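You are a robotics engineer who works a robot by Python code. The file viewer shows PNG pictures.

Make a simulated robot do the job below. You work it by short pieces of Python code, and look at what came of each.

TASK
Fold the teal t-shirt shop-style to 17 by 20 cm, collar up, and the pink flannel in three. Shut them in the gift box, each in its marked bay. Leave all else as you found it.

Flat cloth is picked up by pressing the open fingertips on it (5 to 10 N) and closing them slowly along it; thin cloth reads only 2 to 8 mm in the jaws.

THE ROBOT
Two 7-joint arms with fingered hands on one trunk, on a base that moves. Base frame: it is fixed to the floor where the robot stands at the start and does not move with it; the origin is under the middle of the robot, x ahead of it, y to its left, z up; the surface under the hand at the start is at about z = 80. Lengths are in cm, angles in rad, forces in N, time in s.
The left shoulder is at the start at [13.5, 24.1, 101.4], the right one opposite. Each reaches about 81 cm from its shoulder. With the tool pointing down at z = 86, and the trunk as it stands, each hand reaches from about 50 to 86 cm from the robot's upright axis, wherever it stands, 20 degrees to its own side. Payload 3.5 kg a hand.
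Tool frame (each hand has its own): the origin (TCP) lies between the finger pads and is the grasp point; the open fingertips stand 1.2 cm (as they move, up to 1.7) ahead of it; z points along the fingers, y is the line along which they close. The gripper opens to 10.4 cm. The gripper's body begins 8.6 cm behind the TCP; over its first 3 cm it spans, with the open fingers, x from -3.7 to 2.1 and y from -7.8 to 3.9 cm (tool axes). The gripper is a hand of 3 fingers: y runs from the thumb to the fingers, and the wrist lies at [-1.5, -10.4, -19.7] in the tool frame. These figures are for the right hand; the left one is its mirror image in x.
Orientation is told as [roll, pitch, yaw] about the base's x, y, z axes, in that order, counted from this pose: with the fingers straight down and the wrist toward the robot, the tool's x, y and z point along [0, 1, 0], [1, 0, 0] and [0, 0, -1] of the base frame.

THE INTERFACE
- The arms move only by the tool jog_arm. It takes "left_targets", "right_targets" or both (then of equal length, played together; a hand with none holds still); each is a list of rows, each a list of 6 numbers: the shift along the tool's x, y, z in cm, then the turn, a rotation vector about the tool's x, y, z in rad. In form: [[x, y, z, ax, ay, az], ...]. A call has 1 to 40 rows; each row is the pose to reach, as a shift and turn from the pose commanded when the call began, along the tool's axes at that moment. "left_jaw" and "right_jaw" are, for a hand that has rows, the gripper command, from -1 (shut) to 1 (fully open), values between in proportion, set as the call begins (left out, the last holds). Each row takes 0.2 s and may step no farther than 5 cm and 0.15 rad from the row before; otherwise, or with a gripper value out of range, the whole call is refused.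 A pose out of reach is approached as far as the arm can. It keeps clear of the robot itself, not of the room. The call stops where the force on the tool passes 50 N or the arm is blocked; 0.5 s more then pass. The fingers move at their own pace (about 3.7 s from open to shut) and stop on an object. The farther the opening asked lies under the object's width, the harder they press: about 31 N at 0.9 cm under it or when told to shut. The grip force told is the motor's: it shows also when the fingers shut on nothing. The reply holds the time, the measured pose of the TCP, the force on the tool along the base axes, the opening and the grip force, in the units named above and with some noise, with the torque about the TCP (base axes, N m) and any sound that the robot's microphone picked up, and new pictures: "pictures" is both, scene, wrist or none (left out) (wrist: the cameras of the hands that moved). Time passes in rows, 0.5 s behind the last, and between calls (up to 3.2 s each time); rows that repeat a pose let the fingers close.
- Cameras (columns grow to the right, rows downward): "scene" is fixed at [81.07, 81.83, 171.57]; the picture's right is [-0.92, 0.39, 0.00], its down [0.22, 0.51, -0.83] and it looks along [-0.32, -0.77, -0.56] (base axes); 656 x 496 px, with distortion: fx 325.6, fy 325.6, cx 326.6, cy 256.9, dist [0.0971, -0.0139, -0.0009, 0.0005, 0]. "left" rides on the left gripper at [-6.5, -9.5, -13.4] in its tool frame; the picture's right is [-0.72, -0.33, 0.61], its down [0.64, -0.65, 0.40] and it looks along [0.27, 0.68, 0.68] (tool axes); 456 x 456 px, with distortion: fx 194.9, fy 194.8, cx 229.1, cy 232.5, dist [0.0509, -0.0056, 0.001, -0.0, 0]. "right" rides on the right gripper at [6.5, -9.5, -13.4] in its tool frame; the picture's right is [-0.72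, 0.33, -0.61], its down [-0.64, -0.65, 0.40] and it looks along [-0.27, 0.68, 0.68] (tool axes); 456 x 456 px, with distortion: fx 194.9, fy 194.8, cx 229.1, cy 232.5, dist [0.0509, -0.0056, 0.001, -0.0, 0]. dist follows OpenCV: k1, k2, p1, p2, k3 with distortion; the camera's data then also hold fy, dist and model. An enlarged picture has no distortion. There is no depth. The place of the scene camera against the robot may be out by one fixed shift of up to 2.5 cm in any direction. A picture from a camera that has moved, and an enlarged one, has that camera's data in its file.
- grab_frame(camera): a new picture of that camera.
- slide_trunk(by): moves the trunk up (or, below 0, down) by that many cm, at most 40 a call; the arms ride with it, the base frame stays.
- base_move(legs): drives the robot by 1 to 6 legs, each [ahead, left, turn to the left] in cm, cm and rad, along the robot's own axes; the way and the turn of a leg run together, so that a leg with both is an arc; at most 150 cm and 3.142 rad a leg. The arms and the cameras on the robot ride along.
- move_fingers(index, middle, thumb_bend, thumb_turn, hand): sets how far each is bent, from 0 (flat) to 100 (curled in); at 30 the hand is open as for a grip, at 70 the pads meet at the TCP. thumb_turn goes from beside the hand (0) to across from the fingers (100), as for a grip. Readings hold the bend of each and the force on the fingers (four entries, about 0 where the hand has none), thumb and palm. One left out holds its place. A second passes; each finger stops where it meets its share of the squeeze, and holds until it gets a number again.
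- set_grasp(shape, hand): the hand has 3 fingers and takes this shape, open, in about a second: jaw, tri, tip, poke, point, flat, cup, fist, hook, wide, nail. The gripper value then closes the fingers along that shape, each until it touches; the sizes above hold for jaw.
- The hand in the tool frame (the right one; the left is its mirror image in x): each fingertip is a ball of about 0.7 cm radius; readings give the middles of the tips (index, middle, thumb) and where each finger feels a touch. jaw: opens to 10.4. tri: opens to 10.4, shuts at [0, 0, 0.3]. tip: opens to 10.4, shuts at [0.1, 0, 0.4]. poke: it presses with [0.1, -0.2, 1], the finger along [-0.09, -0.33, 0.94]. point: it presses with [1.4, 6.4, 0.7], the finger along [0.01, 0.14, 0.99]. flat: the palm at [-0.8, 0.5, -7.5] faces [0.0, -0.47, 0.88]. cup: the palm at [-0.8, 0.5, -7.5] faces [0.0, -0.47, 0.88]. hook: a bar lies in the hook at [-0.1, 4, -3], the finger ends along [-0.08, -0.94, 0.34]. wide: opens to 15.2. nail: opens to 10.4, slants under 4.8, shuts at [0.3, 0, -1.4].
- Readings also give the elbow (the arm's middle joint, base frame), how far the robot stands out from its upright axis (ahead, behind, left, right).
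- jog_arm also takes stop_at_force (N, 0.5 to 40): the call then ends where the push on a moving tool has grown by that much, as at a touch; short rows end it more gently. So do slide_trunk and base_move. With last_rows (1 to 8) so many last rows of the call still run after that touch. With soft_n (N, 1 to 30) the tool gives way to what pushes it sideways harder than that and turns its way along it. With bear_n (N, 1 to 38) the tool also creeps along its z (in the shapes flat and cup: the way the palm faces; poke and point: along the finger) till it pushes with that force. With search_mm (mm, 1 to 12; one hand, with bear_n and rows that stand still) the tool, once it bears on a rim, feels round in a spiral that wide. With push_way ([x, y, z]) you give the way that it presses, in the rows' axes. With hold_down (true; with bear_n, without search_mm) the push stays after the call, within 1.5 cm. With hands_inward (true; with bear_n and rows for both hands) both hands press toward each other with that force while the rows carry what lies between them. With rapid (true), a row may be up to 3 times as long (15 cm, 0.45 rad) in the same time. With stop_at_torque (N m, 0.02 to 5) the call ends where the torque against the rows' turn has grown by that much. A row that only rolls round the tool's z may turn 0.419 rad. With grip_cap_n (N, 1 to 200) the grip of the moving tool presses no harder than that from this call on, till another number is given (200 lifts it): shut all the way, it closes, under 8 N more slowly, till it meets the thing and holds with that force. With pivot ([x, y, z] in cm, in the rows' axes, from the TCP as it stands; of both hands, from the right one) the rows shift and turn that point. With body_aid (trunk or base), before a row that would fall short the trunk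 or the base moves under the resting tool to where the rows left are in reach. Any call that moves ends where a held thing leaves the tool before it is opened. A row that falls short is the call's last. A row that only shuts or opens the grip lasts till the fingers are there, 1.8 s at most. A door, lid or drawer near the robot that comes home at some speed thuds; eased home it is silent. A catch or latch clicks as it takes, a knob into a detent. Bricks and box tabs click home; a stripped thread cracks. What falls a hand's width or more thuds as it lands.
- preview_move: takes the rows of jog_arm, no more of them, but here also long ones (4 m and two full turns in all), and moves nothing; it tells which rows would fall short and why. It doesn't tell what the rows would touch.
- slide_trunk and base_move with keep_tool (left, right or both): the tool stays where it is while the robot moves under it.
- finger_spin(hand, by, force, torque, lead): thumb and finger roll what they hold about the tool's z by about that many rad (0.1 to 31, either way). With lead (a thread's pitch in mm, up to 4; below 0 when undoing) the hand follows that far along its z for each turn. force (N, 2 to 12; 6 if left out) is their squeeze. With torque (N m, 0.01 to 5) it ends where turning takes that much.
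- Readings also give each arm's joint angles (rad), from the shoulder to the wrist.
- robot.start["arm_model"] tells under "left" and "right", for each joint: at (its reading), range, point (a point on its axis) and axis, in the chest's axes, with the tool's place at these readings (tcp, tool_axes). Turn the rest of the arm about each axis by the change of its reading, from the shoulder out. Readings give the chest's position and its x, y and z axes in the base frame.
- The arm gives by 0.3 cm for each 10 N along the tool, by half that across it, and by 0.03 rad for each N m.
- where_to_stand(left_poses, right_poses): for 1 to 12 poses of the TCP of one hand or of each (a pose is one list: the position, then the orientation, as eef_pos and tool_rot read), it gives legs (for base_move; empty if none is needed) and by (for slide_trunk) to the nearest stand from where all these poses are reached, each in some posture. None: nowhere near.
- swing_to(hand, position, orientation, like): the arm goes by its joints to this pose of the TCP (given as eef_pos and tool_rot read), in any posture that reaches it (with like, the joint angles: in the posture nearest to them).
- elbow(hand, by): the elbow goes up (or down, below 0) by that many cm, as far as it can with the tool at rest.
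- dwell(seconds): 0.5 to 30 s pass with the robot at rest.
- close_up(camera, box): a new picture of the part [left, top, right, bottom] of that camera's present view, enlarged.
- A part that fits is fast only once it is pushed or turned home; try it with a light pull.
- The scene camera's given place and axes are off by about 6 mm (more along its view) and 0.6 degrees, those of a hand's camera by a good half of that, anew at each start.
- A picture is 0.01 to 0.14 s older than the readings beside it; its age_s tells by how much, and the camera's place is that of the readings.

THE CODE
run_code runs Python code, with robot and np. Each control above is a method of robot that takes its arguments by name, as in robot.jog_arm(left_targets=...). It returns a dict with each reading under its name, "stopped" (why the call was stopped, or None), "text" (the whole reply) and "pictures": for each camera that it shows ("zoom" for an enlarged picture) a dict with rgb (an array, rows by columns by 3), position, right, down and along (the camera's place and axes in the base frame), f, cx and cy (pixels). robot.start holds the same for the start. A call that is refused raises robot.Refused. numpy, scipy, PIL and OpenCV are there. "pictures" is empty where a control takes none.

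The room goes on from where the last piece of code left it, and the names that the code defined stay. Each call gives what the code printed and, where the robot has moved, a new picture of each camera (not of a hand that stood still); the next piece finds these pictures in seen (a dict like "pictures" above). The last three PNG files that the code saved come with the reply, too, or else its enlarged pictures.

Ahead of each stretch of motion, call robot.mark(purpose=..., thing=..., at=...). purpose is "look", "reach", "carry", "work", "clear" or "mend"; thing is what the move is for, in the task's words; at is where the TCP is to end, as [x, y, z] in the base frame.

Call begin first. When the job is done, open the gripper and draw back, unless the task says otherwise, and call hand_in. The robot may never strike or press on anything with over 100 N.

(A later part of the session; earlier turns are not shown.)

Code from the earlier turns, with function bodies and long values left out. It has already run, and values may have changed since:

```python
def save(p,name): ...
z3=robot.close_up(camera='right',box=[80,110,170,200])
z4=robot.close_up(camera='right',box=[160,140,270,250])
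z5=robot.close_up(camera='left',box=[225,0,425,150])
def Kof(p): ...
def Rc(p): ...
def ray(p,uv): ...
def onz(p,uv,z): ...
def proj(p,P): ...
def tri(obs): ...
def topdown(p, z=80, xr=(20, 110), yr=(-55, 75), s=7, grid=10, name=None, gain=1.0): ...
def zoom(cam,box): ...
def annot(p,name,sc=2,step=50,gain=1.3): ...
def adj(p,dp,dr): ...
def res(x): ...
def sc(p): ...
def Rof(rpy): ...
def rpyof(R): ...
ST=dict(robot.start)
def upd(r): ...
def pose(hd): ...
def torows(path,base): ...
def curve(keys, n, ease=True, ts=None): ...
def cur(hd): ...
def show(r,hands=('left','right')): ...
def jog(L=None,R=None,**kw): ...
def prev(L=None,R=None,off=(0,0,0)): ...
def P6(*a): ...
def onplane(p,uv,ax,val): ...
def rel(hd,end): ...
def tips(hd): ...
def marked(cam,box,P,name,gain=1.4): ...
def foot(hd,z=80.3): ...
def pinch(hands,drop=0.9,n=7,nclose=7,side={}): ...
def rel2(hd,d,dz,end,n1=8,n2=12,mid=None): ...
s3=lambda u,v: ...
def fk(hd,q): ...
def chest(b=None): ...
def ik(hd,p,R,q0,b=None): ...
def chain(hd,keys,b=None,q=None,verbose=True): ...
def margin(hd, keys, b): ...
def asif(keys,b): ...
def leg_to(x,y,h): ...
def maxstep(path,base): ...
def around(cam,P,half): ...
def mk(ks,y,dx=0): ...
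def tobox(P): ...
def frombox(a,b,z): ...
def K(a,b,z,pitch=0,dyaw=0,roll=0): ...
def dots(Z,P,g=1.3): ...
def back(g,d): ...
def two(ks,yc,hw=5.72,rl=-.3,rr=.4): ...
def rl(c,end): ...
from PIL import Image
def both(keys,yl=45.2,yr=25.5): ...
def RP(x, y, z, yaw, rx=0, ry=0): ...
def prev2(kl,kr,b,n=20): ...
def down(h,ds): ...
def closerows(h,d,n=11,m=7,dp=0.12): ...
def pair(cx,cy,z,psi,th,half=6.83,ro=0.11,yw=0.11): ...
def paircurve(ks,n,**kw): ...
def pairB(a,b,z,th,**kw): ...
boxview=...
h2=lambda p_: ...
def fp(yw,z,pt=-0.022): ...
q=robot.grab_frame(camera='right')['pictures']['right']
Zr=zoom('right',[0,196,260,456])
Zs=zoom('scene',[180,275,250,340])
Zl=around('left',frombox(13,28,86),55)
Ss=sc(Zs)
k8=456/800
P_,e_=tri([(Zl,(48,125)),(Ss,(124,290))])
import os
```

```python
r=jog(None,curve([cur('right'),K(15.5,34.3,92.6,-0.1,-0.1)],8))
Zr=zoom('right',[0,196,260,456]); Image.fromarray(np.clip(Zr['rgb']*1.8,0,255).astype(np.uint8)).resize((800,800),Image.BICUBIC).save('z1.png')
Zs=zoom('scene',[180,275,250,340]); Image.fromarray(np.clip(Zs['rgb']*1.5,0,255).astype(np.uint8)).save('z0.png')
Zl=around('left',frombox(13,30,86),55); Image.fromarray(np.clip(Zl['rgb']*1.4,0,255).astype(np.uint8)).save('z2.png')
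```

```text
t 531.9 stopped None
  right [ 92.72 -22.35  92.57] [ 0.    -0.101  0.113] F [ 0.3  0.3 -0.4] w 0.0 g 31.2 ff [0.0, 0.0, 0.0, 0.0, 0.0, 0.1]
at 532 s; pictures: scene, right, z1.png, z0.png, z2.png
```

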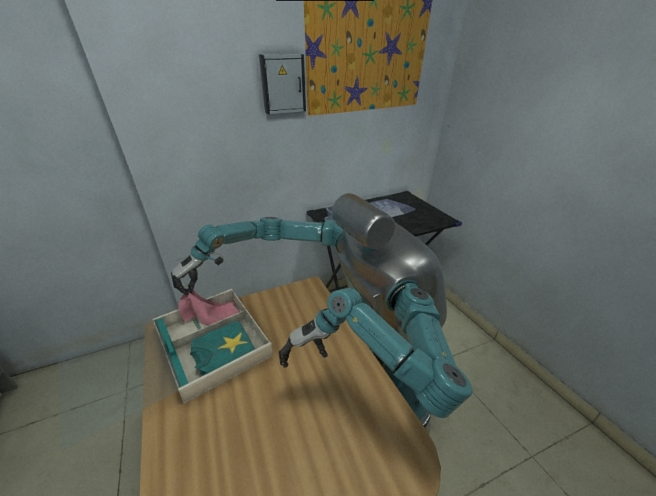

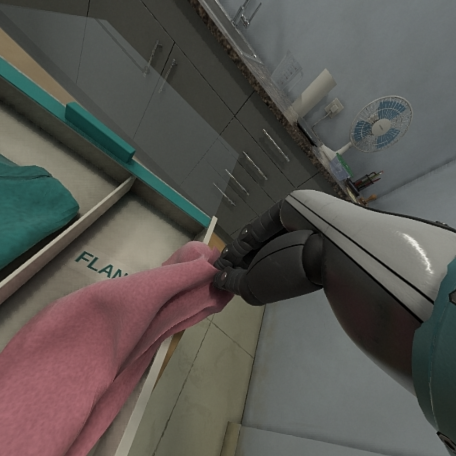

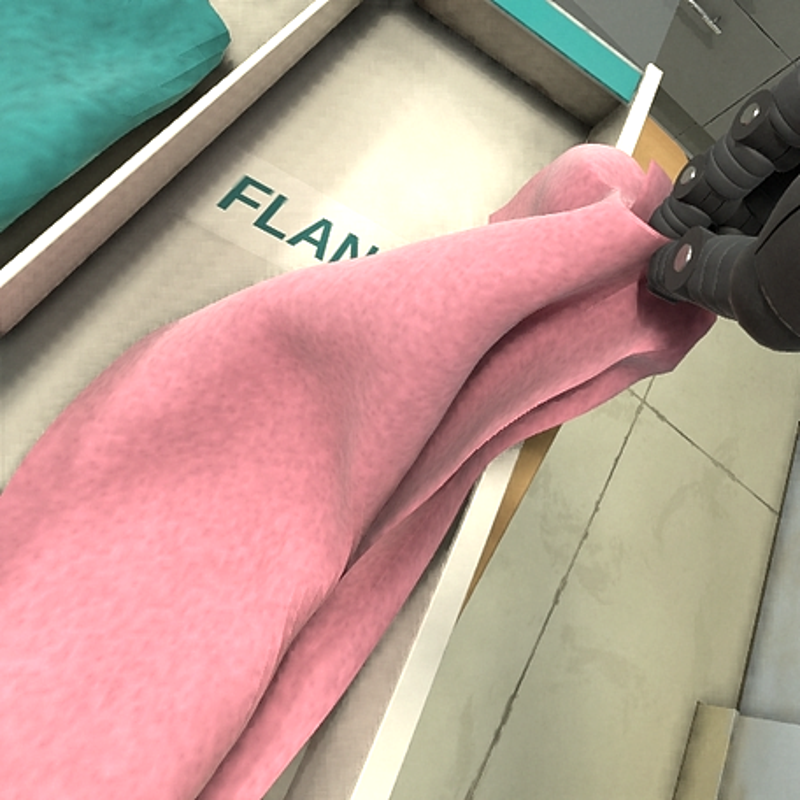

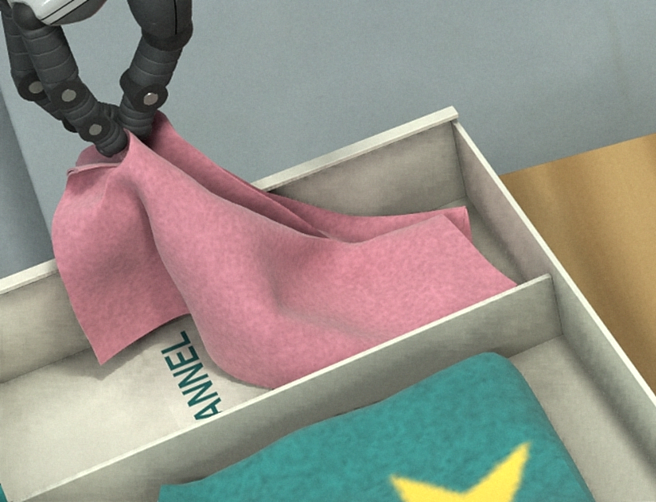

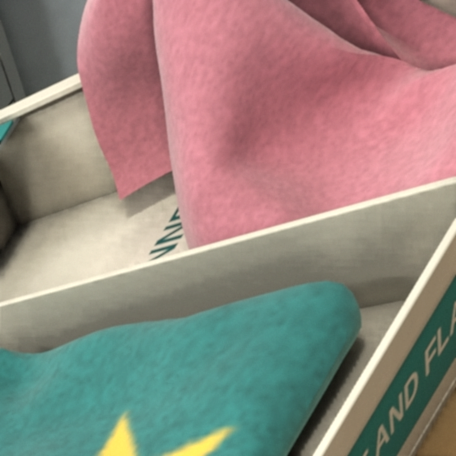

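```python
import inspect
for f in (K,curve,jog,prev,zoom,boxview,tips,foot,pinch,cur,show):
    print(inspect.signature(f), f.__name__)
print(cur('right'), cur('left'))
z=zoom('scene',[170,255,270,345])
p=robot.grab_frame(camera='right')
from PIL import Image
Image.fromarray(p['pictures']['right']['rgb']).resize((912,912),Image.LANCZOS).save('r.png')
Image.fromarray(z['rgb']).save('z.png')
p2=robot.grab_frame(camera='left')
Image.fromarray(p2['pictures']['left']['rgb']).resize((912,912),Image.LANCZOS).save('l.png')
```

```text
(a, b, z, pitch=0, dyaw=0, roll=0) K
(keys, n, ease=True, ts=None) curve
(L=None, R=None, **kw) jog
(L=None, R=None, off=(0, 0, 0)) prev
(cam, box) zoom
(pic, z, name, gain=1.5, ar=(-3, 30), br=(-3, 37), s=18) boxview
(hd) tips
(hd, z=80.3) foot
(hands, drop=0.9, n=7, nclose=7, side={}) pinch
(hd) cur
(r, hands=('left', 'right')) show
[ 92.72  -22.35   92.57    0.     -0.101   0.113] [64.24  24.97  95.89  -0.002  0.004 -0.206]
at 532 s; pictures: r.png, z.png, l.png
```

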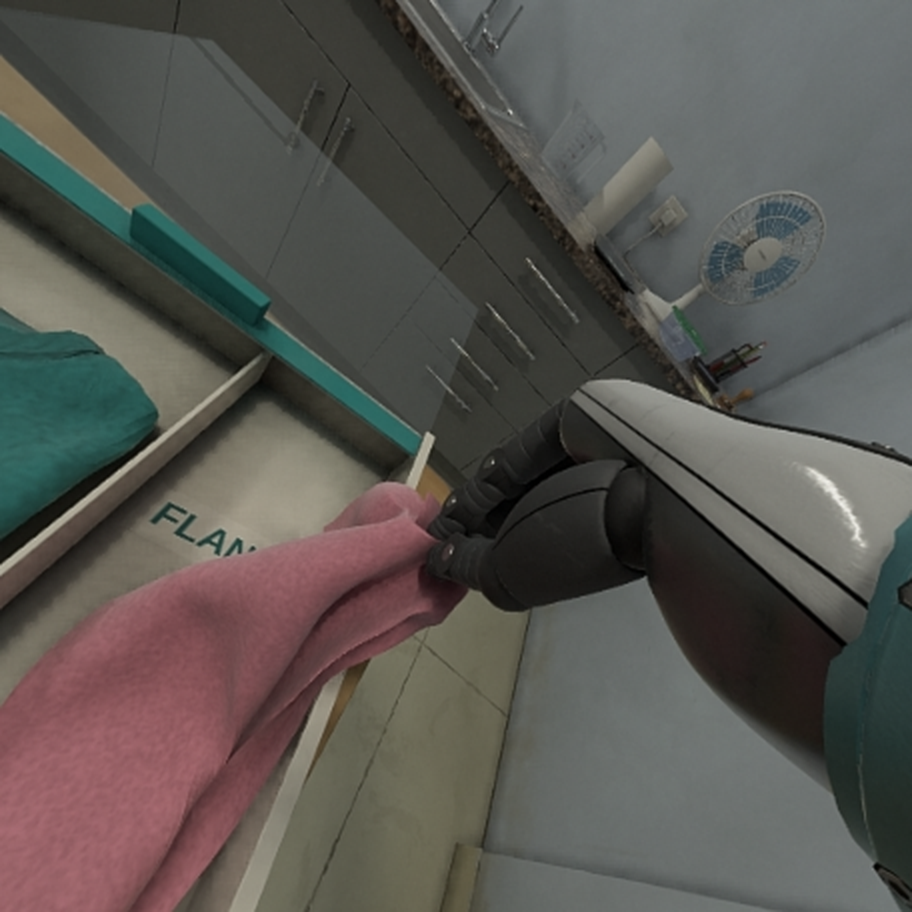

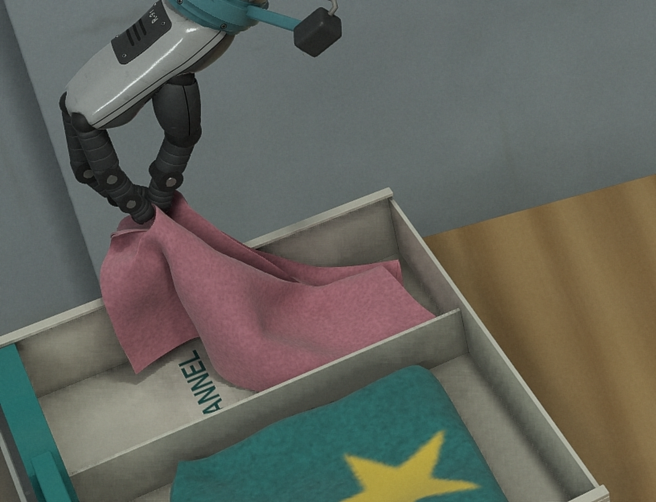

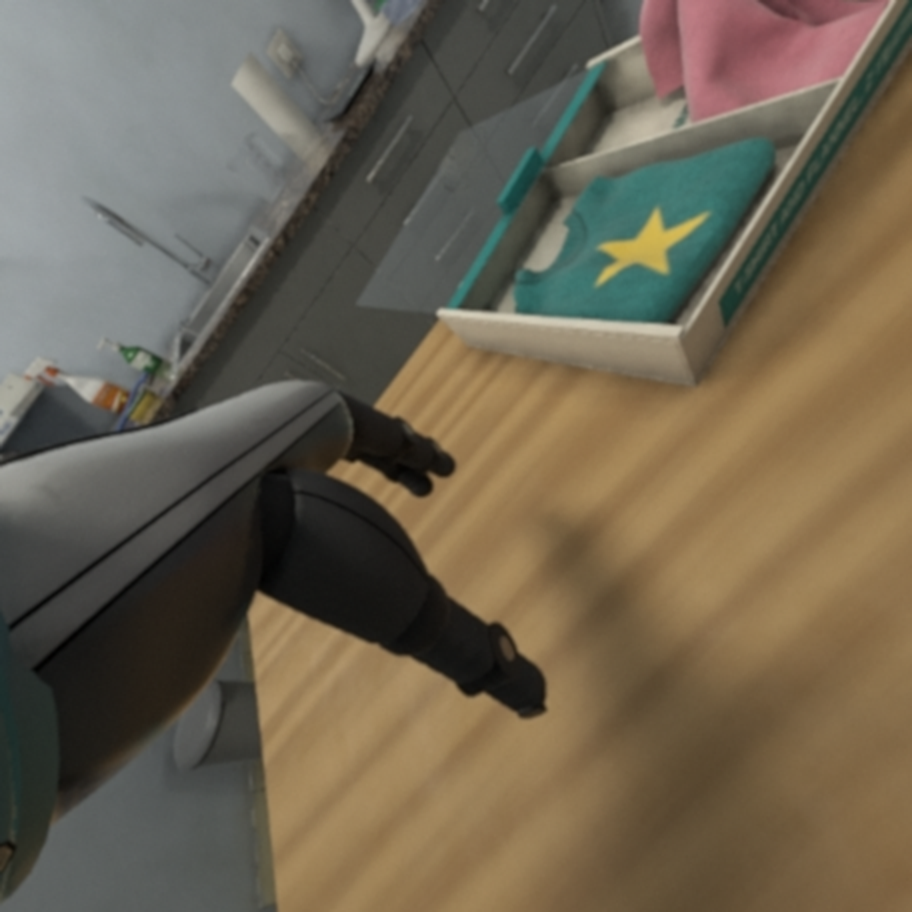

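```python
z=zoom('scene',[180,285,235,335])
Image.fromarray(z['rgb']).save('z.png')
z2=zoom('left',[300,0,456,110])
Image.fromarray(z2['rgb']).save('z2.png')
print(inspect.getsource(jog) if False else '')
print(tobox(cur('right')[:3]))
r=robot.dwell(seconds=0.5) if False else None
print(ST.keys())
```

```text
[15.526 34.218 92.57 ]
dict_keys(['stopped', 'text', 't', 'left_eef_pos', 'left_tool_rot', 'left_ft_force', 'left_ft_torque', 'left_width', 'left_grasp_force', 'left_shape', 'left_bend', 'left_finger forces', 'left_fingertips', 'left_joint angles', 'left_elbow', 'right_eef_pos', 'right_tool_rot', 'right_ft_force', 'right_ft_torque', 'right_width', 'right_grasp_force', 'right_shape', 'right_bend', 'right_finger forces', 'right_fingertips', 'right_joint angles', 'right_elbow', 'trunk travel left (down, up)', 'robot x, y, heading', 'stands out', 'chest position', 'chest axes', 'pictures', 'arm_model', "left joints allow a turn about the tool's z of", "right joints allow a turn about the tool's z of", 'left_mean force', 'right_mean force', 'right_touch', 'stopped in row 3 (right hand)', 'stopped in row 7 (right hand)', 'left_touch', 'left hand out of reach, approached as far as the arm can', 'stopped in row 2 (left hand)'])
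at 532 s; pictures: z.png, z2.png
```

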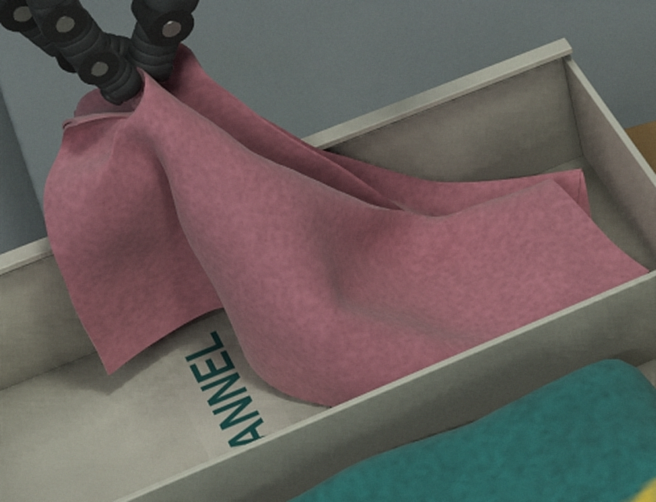

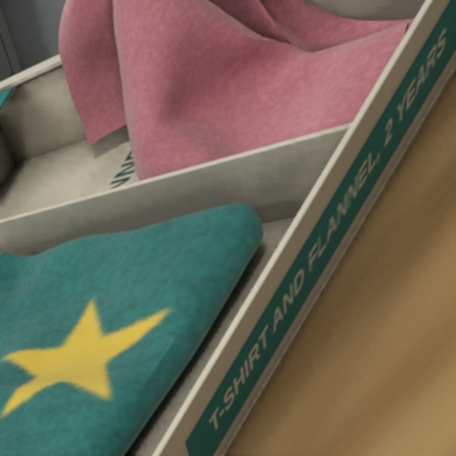

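```python
P=tri([(sc(z),(108,375)),(z2,(90,143))]); print(P)
try: print(tobox(P[0] if isinstance(P,tuple) else P))
except Exception as e: print(e)
keys=[cur('right'),K(15.4,33.9,91.0,-0.1,-0.1),K(15.0,31.5,89.4,-0.08,-0.06),K(14.6,29.3,88.0,-0.05,-0.03)]
R=curve(keys,9)
p=prev(R=R); print(p['text'][:200])
```

```text
(array([ 96.333, -18.652,  81.576]), [0.09296823182943048, 0.09296823182943473])
[19.832 31.356 81.576]
every row is in reach
right fingertips at the last pose, as now bent (base frame): [[91.1, -17.1, 87.6], [91.2, -18.6, 87.6], [90.2, -17.8, 87.7]]
every row is in reach
right fingertips at the last pose, as now bent (base frame): [[91.1, -17.1, 87.6], [91.2, -18.6, 87.6], [90.2, -17.8, 87.7]]
at 532 s; pictures: scene
```

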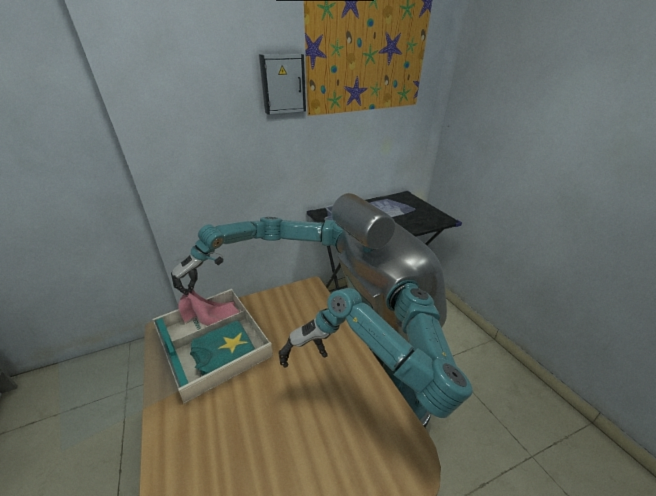

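```python
robot.mark(purpose='carry',thing='pink flannel',at=[float(x) for x in keys[-1][:3]])
r=jog(R=R); show(r,('right',))
z=zoom('scene',[180,285,235,335])
Image.fromarray(z['rgb']).save('z.png')
z2=zoom('left',[300,0,456,110])
Image.fromarray(z2['rgb']).save('z2.png')
p=robot.grab_frame(camera='right')
Image.fromarray(p['pictures']['right']['rgb']).resize((912,912),Image.LANCZOS).save('r.png')
```

```text
t 534.6 stopped None
  right [ 90.79 -17.71  88.07] [ 0.002 -0.052  0.175] F [ 0.1 -0.2 -0.3] w 0.0 g 30.7 ff [0.1, 0.0, 0.0, 0.1, 0.0, 0.0]
t 534.6 stopped None
  right [ 90.79 -17.71  88.07] [ 0.002 -0.052  0.175] F [ 0.1 -0.2 -0.3] w 0.0 g 30.7 ff [0.1, 0.0, 0.0, 0.1, 0.0, 0.0]
at 535 s; pictures: scene, right, z.png, z2.png, r.png
```

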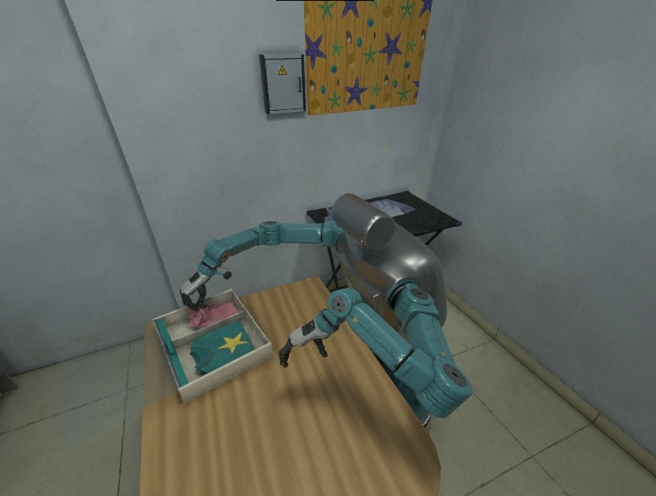

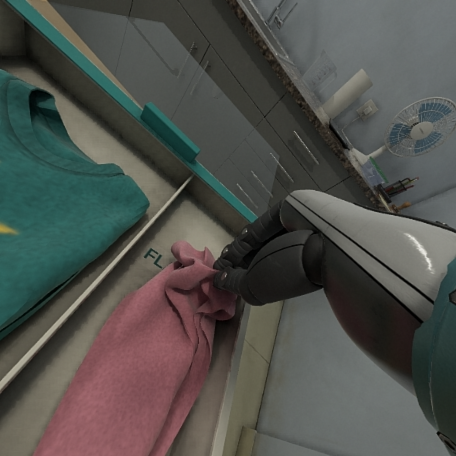

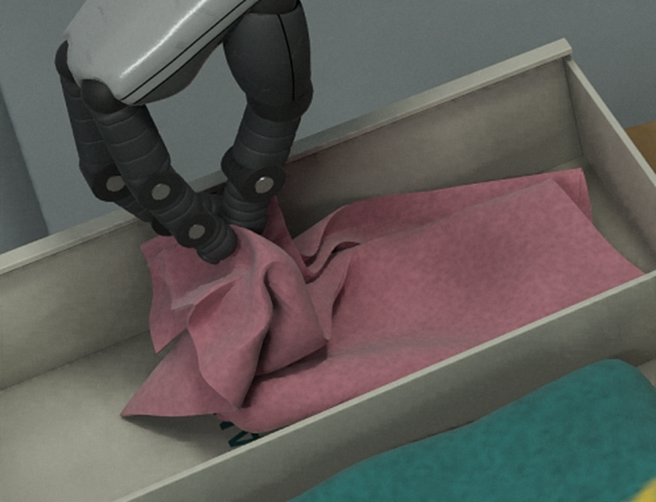

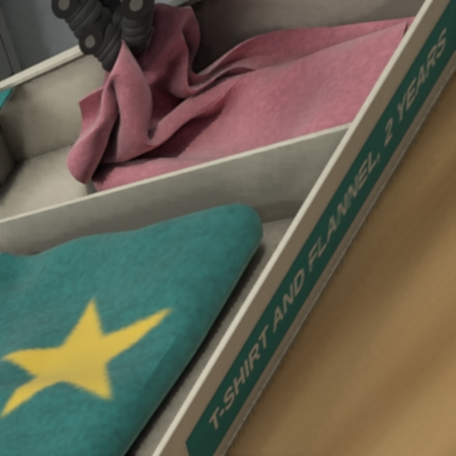

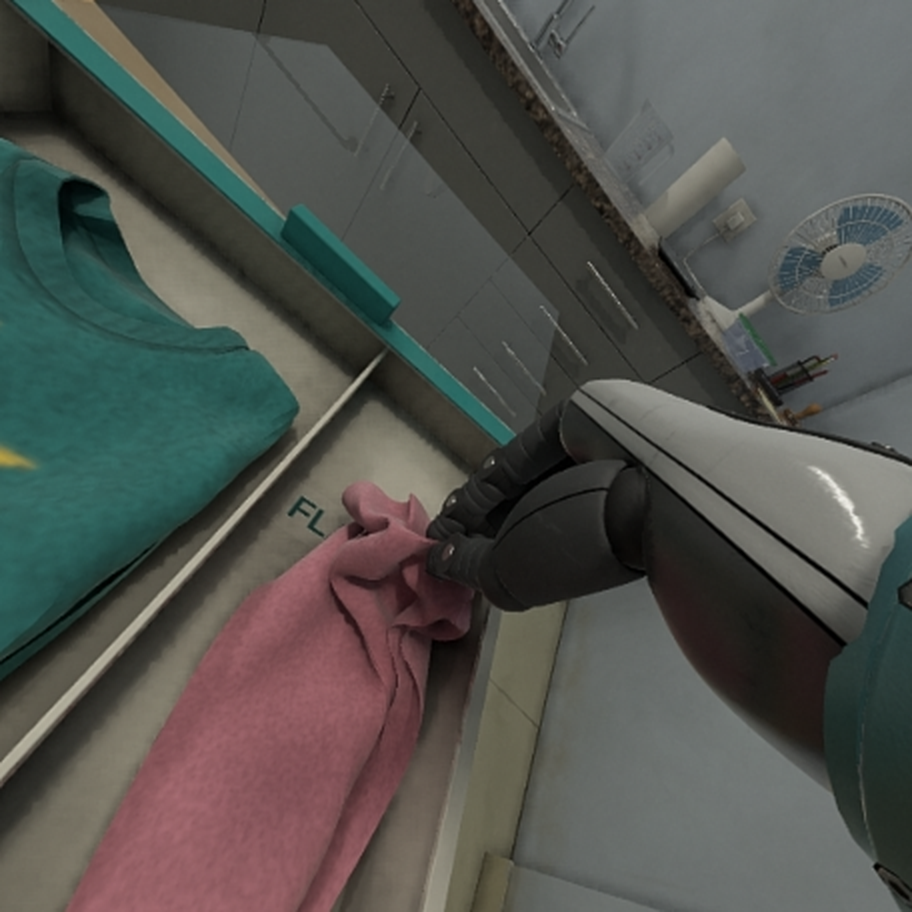

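```python
for uv in [(122,414),(583,172),(557,180),(645,275),(250,432),(232,408)]:
    print(uv, tobox(onz(sc(z),uv,80.6)))
z3=zoom('right',[140,215,260,335]); Image.fromarray(z3['rgb']).save('z3.png')
z4=zoom('scene',[183,298,218,333]); Image.fromarray(z4['rgb']).save('z4.png')
z5=zoom('left',[315,0,385,70]); Image.fromarray(z5['rgb']).save('z5.png')
```

```text
Traceback (most recent call last):
  File "code214", line 2, in <module>
    print(uv, tobox(onz(sc(z),uv,80.6)))
              ~~~~~^^^^^^^^^^^^^^^^^^^^
  File "code57", line 9, in tobox
    def tobox(P): P=np.array(P,float); return np.array([(P-O)@u,(P-O)@v,P[2]])
                                                                        ~^^^
IndexError: index 2 is out of bounds for axis 0 with size 1
at 535 s; pictures: none, as the robot has not moved
```

```python
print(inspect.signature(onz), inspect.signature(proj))
def obox(pic,uv,zz):
    return np.round(tobox(np.array(onz(pic,[uv],zz)).reshape(-1)[:3]),1)
for uv in [(122,414),(583,172),(557,180),(645,275),(250,432),(232,408)]:
    print(uv, obox(sc(z),uv,80.6))
z3=zoom('right',[140,215,260,335]); Image.fromarray(z3['rgb']).save('z3.png')
z4=zoom('scene',[183,298,218,333]); Image.fromarray(z4['rgb']).save('z4.png')
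z5=zoom('left',[315,0,385,70]); Image.fromarray(z5['rgb']).save('z5.png')
```

```text
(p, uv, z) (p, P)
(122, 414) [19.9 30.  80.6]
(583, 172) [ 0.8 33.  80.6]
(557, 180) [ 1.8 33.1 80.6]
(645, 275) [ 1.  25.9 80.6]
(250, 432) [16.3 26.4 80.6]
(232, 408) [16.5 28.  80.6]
at 535 s; pictures: z3.png, z4.png, z5.png
```

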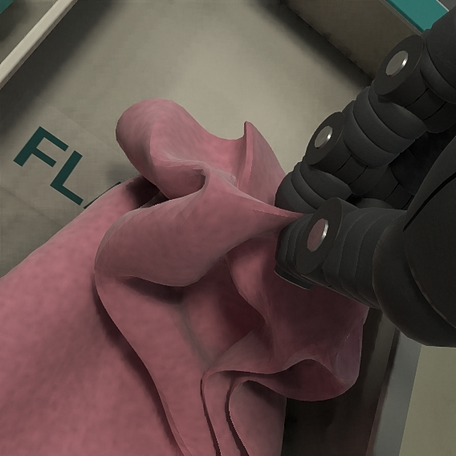

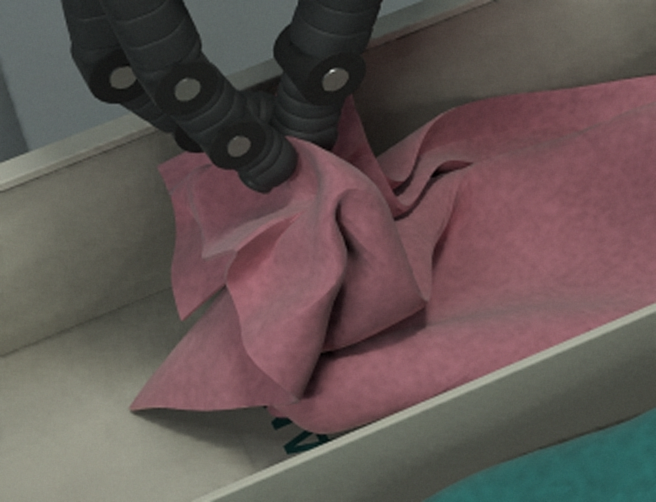

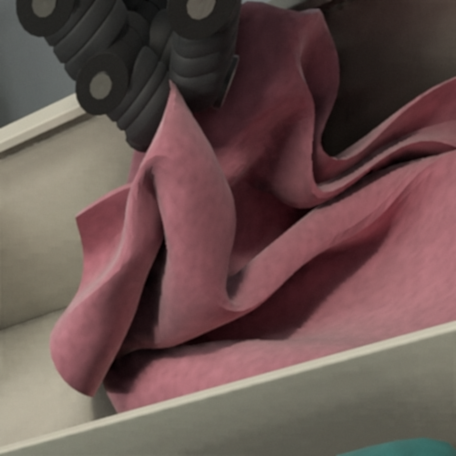

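```python
import linecache,re
ks=sorted([k for k in linecache.cache if re.fullmatch(r'code\d+',k)],key=lambda s:int(s[4:]))
print(len(ks),ks[:3],ks[-3:])
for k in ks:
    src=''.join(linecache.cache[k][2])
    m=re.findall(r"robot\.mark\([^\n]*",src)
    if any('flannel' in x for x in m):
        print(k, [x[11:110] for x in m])
```

```text
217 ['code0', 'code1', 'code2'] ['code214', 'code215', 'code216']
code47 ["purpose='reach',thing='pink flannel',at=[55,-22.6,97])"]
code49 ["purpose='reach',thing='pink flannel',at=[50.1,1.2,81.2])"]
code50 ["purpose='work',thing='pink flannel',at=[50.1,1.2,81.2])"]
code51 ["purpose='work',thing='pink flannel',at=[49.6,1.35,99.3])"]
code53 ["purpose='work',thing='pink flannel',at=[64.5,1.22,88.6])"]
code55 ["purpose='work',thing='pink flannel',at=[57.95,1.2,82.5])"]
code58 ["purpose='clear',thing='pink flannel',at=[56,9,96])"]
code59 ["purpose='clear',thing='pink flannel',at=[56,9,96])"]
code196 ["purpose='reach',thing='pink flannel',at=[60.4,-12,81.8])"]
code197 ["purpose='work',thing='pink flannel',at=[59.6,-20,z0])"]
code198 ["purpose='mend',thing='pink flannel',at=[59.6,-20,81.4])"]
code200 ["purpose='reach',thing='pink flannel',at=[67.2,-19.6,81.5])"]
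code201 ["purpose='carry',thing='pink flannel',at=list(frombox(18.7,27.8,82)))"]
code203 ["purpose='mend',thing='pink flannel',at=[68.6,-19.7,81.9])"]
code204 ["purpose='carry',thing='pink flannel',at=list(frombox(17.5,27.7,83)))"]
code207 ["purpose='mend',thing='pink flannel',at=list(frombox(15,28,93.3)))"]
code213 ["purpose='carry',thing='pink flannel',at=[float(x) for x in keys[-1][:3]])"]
at 535 s; pictures: none, as the robot has not moved
```

```python
S4=sc(z4)
def tb(obs):
    P,e=tri(obs); return np.round(tobox(P),1),np.round(e,2)
print('flap tip',tb([(S4,(305,400)),(z5,(97,395))]))
print('flap bulge',tb([(S4,(240,345)),(z5,(52,345))]))
print('hang corner',tb([(S4,(180,320)),(z5,(78,217))]))
print('ruck back',tb([(S4,(427,305)),(z5,(230,305))]))
print('ruck back r',tb([(S4,(395,215)),(z5,(315,200))]))
for nm,P in [('corner',frombox(19.9,30,80.6)),('e1',frombox(16.5,28,80.6))]:
    print(nm,proj(z3,np.array([P])),proj(z5,np.array([P])))
q=robot.grab_frame(camera='right')['pictures']['right']; boxview(q,81,'t1.png',1.7,(-2,28),(16,38),24)
```

```text
flap tip (array([16.4, 25.4, 82.7]), array([0.01, 0.01]))
flap bulge (array([17.4, 25.8, 84.6]), array([0.23, 0.23]))
hang corner (array([18.1, 28.2, 85.3]), array([0.81, 0.81]))
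ruck back (array([12.8, 26.4, 83.3]), array([0.13, 0.13]))
ruck back r (array([12.4, 30.4, 83.1]), array([0.06, 0.06]))
corner [[246.988 172.249]] [[ 85.682 372.284]]
e1 [[158.449 217.607]] [[152.885 393.201]]
at 535 s; pictures: t1.png
```

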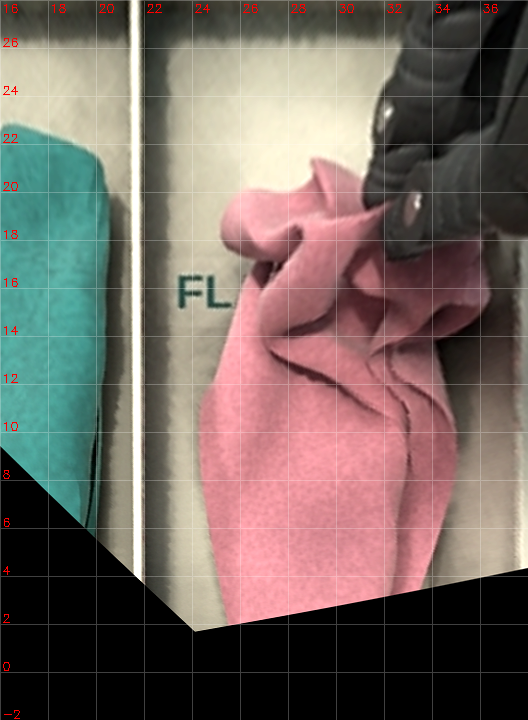

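```python
keys=[cur('right'),K(15.6,27.6,86.2,-0.03,0),K(17.0,27.3,84.4,-0.03,0),K(17.8,27.8,83.2,-0.03,0)]
R=curve(keys,9)
p=prev(R=R)
def look(box=[180,292,235,338]):
    global Zs,Zl,Q
    Zs=zoom('scene',box); Image.fromarray(np.clip(Zs['rgb']*1.4,0,255).astype(np.uint8)).save('z0.png')
    Zl=zoom('left',[305,0,425,90]); Image.fromarray(np.clip(Zl['rgb']*1.2,0,255).astype(np.uint8)).save('z2.png')
    Q=robot.grab_frame(camera='right')['pictures']['right']; boxview(Q,81,'t1.png',1.7,(-2,29),(16,38),24)
if 'every row' in p['text']:
    robot.mark(purpose='carry',thing='pink flannel',at=[float(x) for x in keys[-1][:3]])
    r=jog(R=R); look()
```

```text
every row is in reach
right fingertips at the last pose, as now bent (base frame): [[93.9, -14.9, 82.8], [94.0, -16.4, 82.8], [93.1, -15.7, 82.8]]
t 536.9 stopped None
  right [ 93.61 -15.68  83.17] [ 0.    -0.03   0.211] F [ 0.  -0.1  0.3] w 0.0 g 30.9 ff [0.0, 0.1, 0.1, 0.0, 0.1, 0.0]
at 537 s; pictures: scene, right, z0.png, z2.png, t1.png
```

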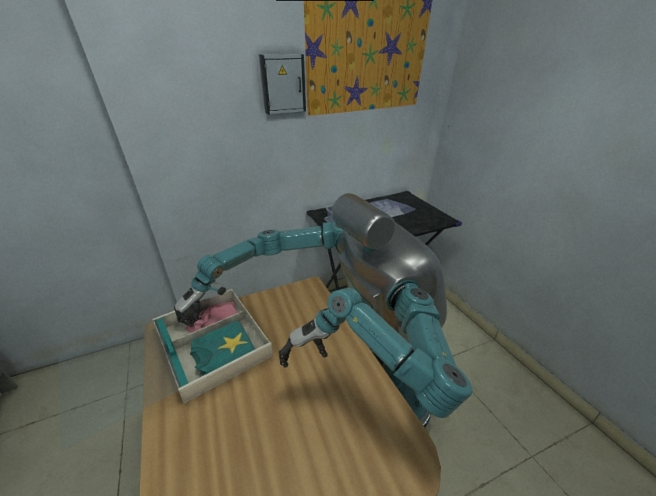

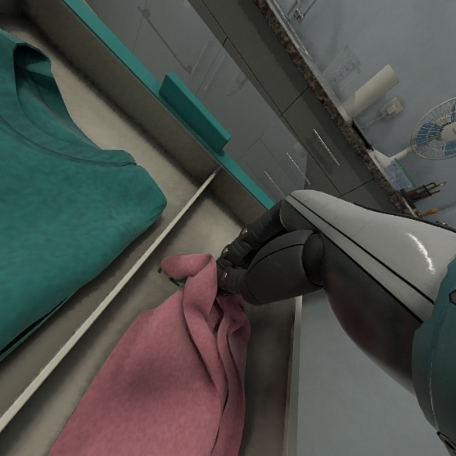

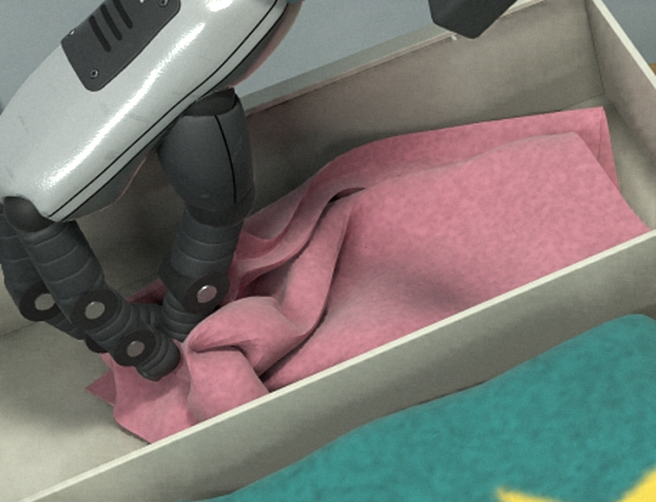

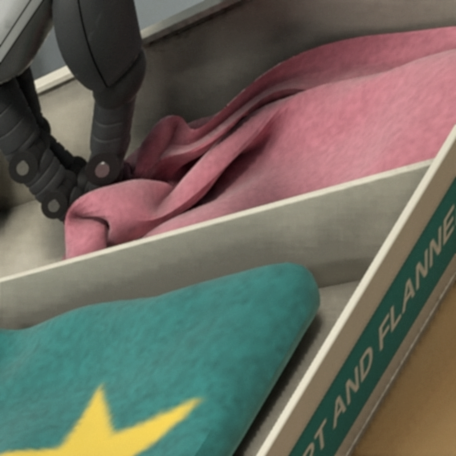

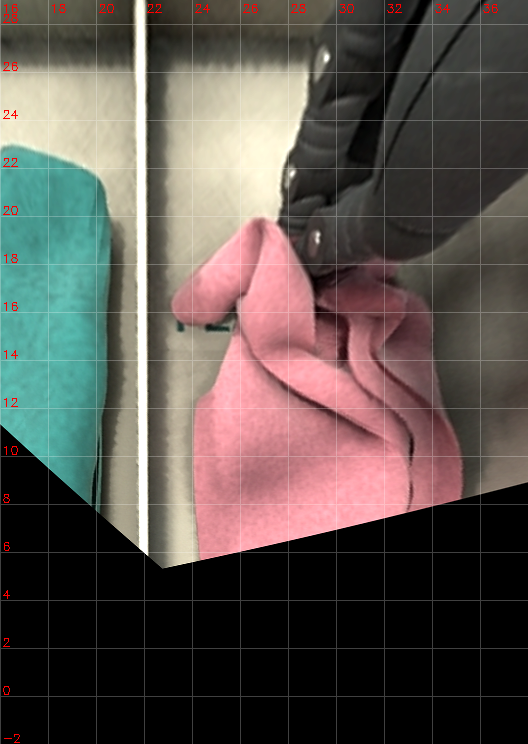

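```python
S=sc(Zs)
for nm,uv,zz in [('A corner',(86,390),80.6),('T lead',(150,441),81),('T lead2',(113,417),81.5),('T r',(103,357),82),('T r2',(140,295),82.5),('tail A',(603,107),80.6),('tail T',(572,133),81.3),('A edge',(360,150),81.5)]:
    print(nm,obox(S,uv,zz))
Z=zoom('scene',[180,312,206,338]); Image.fromarray(np.clip(Z['rgb']*1.5,0,255).astype(np.uint8)).save('z0.png')
Zr=zoom('right',[150,230,270,350]); Image.fromarray(np.clip(Zr['rgb']*1.7,0,255).astype(np.uint8)).resize((800,800),Image.BICUBIC).save('z1.png')
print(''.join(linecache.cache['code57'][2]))
print(tips('right'))
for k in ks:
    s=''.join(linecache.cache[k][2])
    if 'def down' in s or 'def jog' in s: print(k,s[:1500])
```

```text
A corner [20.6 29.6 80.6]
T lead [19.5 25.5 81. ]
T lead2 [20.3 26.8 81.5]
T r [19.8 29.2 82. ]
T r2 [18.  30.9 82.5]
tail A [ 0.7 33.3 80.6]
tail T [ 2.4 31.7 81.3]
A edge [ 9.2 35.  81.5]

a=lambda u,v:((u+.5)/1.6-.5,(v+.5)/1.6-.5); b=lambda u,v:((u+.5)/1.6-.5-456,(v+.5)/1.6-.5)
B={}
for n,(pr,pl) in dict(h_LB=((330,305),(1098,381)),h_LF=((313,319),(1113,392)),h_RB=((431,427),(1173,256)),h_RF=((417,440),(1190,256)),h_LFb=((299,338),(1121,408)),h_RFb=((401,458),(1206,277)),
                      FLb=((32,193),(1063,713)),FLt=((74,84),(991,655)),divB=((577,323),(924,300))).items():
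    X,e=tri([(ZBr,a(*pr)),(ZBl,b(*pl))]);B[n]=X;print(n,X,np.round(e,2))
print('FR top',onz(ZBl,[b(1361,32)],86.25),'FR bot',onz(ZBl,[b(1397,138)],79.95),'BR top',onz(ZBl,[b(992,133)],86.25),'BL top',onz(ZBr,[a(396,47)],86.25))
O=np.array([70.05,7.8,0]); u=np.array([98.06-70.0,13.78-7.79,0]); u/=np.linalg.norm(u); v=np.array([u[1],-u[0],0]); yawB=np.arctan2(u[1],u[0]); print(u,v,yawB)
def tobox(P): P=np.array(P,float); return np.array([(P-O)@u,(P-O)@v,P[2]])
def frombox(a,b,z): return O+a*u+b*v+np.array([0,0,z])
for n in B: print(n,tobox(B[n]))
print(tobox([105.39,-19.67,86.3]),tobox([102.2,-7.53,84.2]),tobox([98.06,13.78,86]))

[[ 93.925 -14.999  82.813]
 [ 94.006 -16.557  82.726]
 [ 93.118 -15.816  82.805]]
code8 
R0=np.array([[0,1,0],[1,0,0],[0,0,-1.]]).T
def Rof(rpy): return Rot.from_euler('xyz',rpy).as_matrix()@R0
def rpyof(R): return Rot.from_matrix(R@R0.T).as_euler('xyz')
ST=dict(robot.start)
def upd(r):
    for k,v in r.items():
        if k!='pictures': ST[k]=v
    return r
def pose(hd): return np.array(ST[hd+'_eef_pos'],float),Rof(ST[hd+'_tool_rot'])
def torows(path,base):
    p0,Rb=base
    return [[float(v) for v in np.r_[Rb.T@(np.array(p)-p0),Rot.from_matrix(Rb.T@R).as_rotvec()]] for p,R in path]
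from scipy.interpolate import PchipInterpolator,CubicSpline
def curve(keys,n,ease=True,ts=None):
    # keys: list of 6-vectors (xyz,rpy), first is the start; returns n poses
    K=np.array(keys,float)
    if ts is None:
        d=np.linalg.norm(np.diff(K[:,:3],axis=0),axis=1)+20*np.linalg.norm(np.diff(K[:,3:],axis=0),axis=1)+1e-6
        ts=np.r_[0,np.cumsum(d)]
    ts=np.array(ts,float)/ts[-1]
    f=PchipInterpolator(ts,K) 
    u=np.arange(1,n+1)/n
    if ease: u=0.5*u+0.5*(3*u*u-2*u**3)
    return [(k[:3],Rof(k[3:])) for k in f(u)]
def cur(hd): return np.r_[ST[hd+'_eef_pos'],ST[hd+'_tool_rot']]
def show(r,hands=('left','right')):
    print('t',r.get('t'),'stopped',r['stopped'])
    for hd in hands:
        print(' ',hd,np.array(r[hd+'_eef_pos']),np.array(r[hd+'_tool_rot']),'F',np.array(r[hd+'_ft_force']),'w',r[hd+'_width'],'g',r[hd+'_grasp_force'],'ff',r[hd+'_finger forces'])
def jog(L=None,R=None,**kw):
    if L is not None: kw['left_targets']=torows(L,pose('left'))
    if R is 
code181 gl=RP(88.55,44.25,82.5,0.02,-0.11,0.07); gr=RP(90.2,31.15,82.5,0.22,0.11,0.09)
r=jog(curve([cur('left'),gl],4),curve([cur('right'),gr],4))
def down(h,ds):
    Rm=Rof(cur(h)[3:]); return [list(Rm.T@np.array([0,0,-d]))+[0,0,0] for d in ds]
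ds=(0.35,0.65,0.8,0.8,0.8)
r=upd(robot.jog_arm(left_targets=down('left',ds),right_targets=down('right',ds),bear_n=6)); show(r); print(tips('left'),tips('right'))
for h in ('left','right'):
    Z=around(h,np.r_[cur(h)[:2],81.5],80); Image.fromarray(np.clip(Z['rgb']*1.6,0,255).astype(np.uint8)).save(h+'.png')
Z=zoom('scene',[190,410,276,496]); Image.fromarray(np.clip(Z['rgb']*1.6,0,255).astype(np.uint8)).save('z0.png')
at 537 s; pictures: z0.png, z1.png
```

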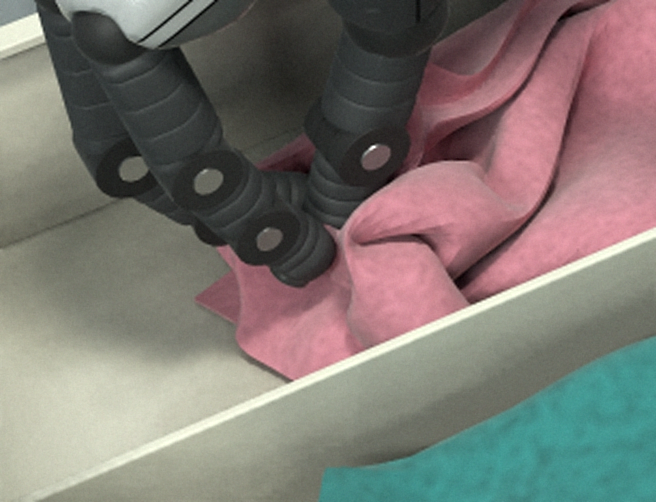

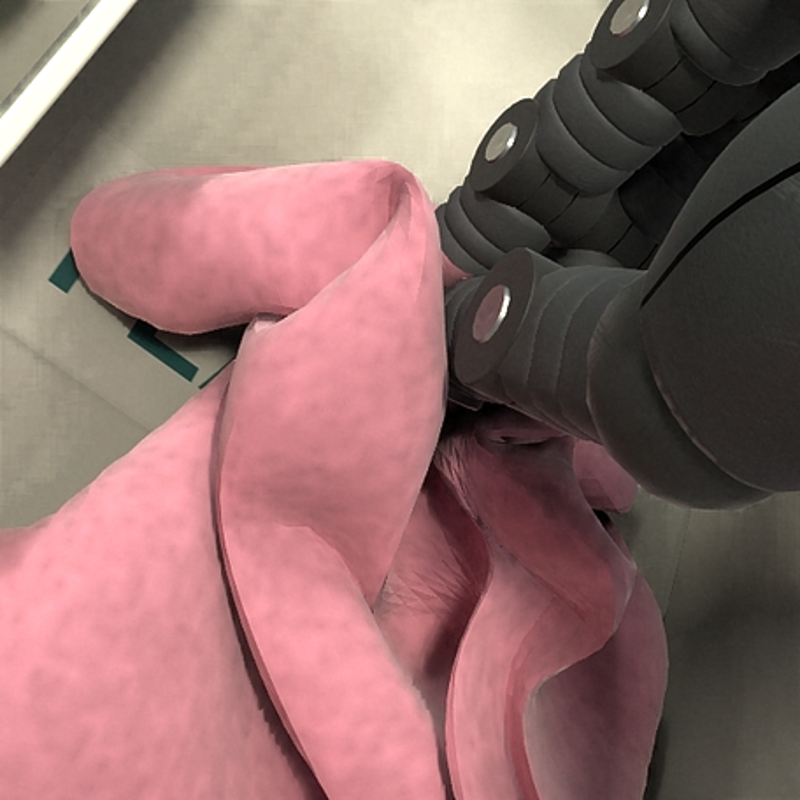

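```python
S=sc(Z)
def onv(pic,uv,vv):
    p1=np.array(onz(pic,[uv],80.0)).reshape(-1)[:3]; p2=np.array(onz(pic,[uv],90.0)).reshape(-1)[:3]
    b1,b2=tobox(p1),tobox(p2); t=(vv-b1[1])/(b2[1]-b1[1]); return b1+t*(b2-b1)
tc=tobox(cur('right')[:3]); print(tc,[tobox(t) for t in tips('right')])
for uv in [(305,258),(275,278),(228,240),(178,195),(130,125),(85,60),(70,15)]:
    print(uv,np.round(onv(S,uv,27.15)-tc,1))
for uv in [(200,238),(150,205),(103,175),(65,100),(48,20)]:
    print('mid',uv,np.round(onv(S,uv,28.9)-tc,1))
```

```text
[17.789 27.881 83.17 ] [array([18.239, 27.281, 82.813]), array([17.993, 28.821, 82.726]), array([17.28 , 27.912, 82.805])]
(305, 258) [ 0.6 -0.7 -0.5]
(275, 278) [ 1.3 -0.7 -0.7]
(228, 240) [ 2.  -0.7  0.9]
(178, 195) [ 2.6 -0.7  2.7]
(130, 125) [ 3.1 -0.7  5. ]
(85, 60) [ 3.5 -0.7  7.2]
(70, 15) [ 3.5 -0.7  8.5]
mid (200, 238) [ 2.4  1.  -0.3]
mid (150, 205) [3.1 1.  1.2]
mid (103, 175) [3.8 1.  2.5]
mid (65, 100) [4.  1.  4.9]
mid (48, 20) [3.8 1.  7.2]
at 537 s; pictures: none, as the robot has not moved
```

```python
robot.mark(purpose='work',thing='pink flannel',at=[float(x) for x in frombox(21.8,29.3,81.9)])
R=curve([cur('right'),K(18.1,29.0,82.9,-0.05,0),K(18.2,29.2,82.4,-0.06,0)],4)
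r=jog(R=R)
r=upd(robot.jog_arm(right_targets=down('right',(0.3,0.5,0.6,0.6,0.6)),bear_n=4)); show(r,['right']); print([np.round(tobox(t),1) for t in tips('right')])
```

```text
t 538.0 stopped None
  right [ 94.31 -16.82  82.41] [ 0.002 -0.063  0.211] F [-0.1  0.3  0.8] w 0.0 g 30.8 ff [0.0, 0.0, 0.0, 0.0, 0.0, 0.0]
t 539.2 stopped None
  right [ 94.3  -16.84  82.14] [ 0.002 -0.065  0.211] F [-0.2 -0.4  4.7] w 0.0 g 31.1 ff [0.0, 0.1, 0.0, 0.0, 0.0, 0.0]
[array([18.7, 28.6, 81.8]), array([18.4, 30.1, 81.7]), array([17.7, 29.2, 81.8])]
at 539 s; pictures: scene, right
```

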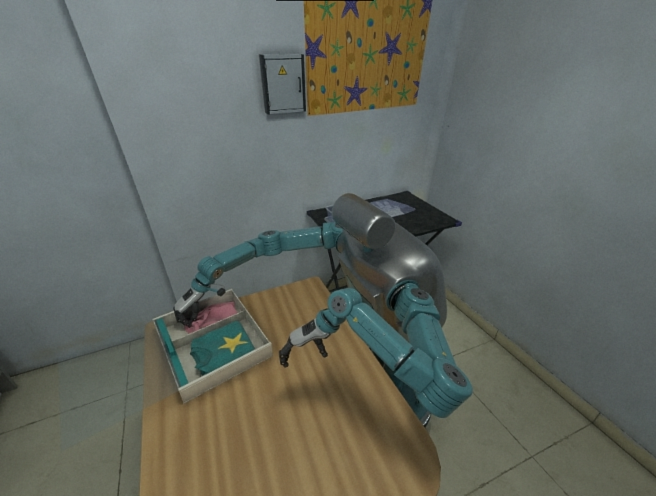

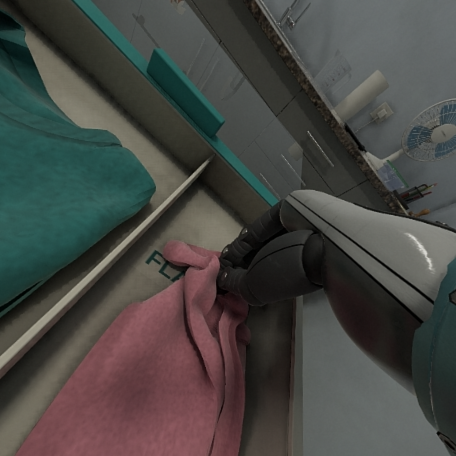

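```python
c=cur('right')
R=curve([c,K(20.0,29.3,c[2],-0.16,0),K(21.9,29.2,c[2],-0.28,0)],9)
p=prev(R=R)
if 'every row' in p['text']:
    r=jog(R=R,bear_n=3.5); print(tobox(cur('right')[:3])); look()
```

```text
every row is in reach
right fingertips at the last pose, as now bent (base frame): [[98.3, -15.4, 81.6], [98.4, -16.9, 81.6], [97.5, -16.2, 81.5]]
t 541.4 stopped None
  right [ 97.8  -16.17  82.27] [-0.003 -0.274  0.209] F [-1.3 -0.6  2. ] w 0.0 g 31.2 ff [0.0, 0.1, 0.0, 0.0, 0.0, 0.1]
[21.784 29.235 82.27 ]
at 541 s; pictures: scene, right, z0.png, z2.png, t1.png
```

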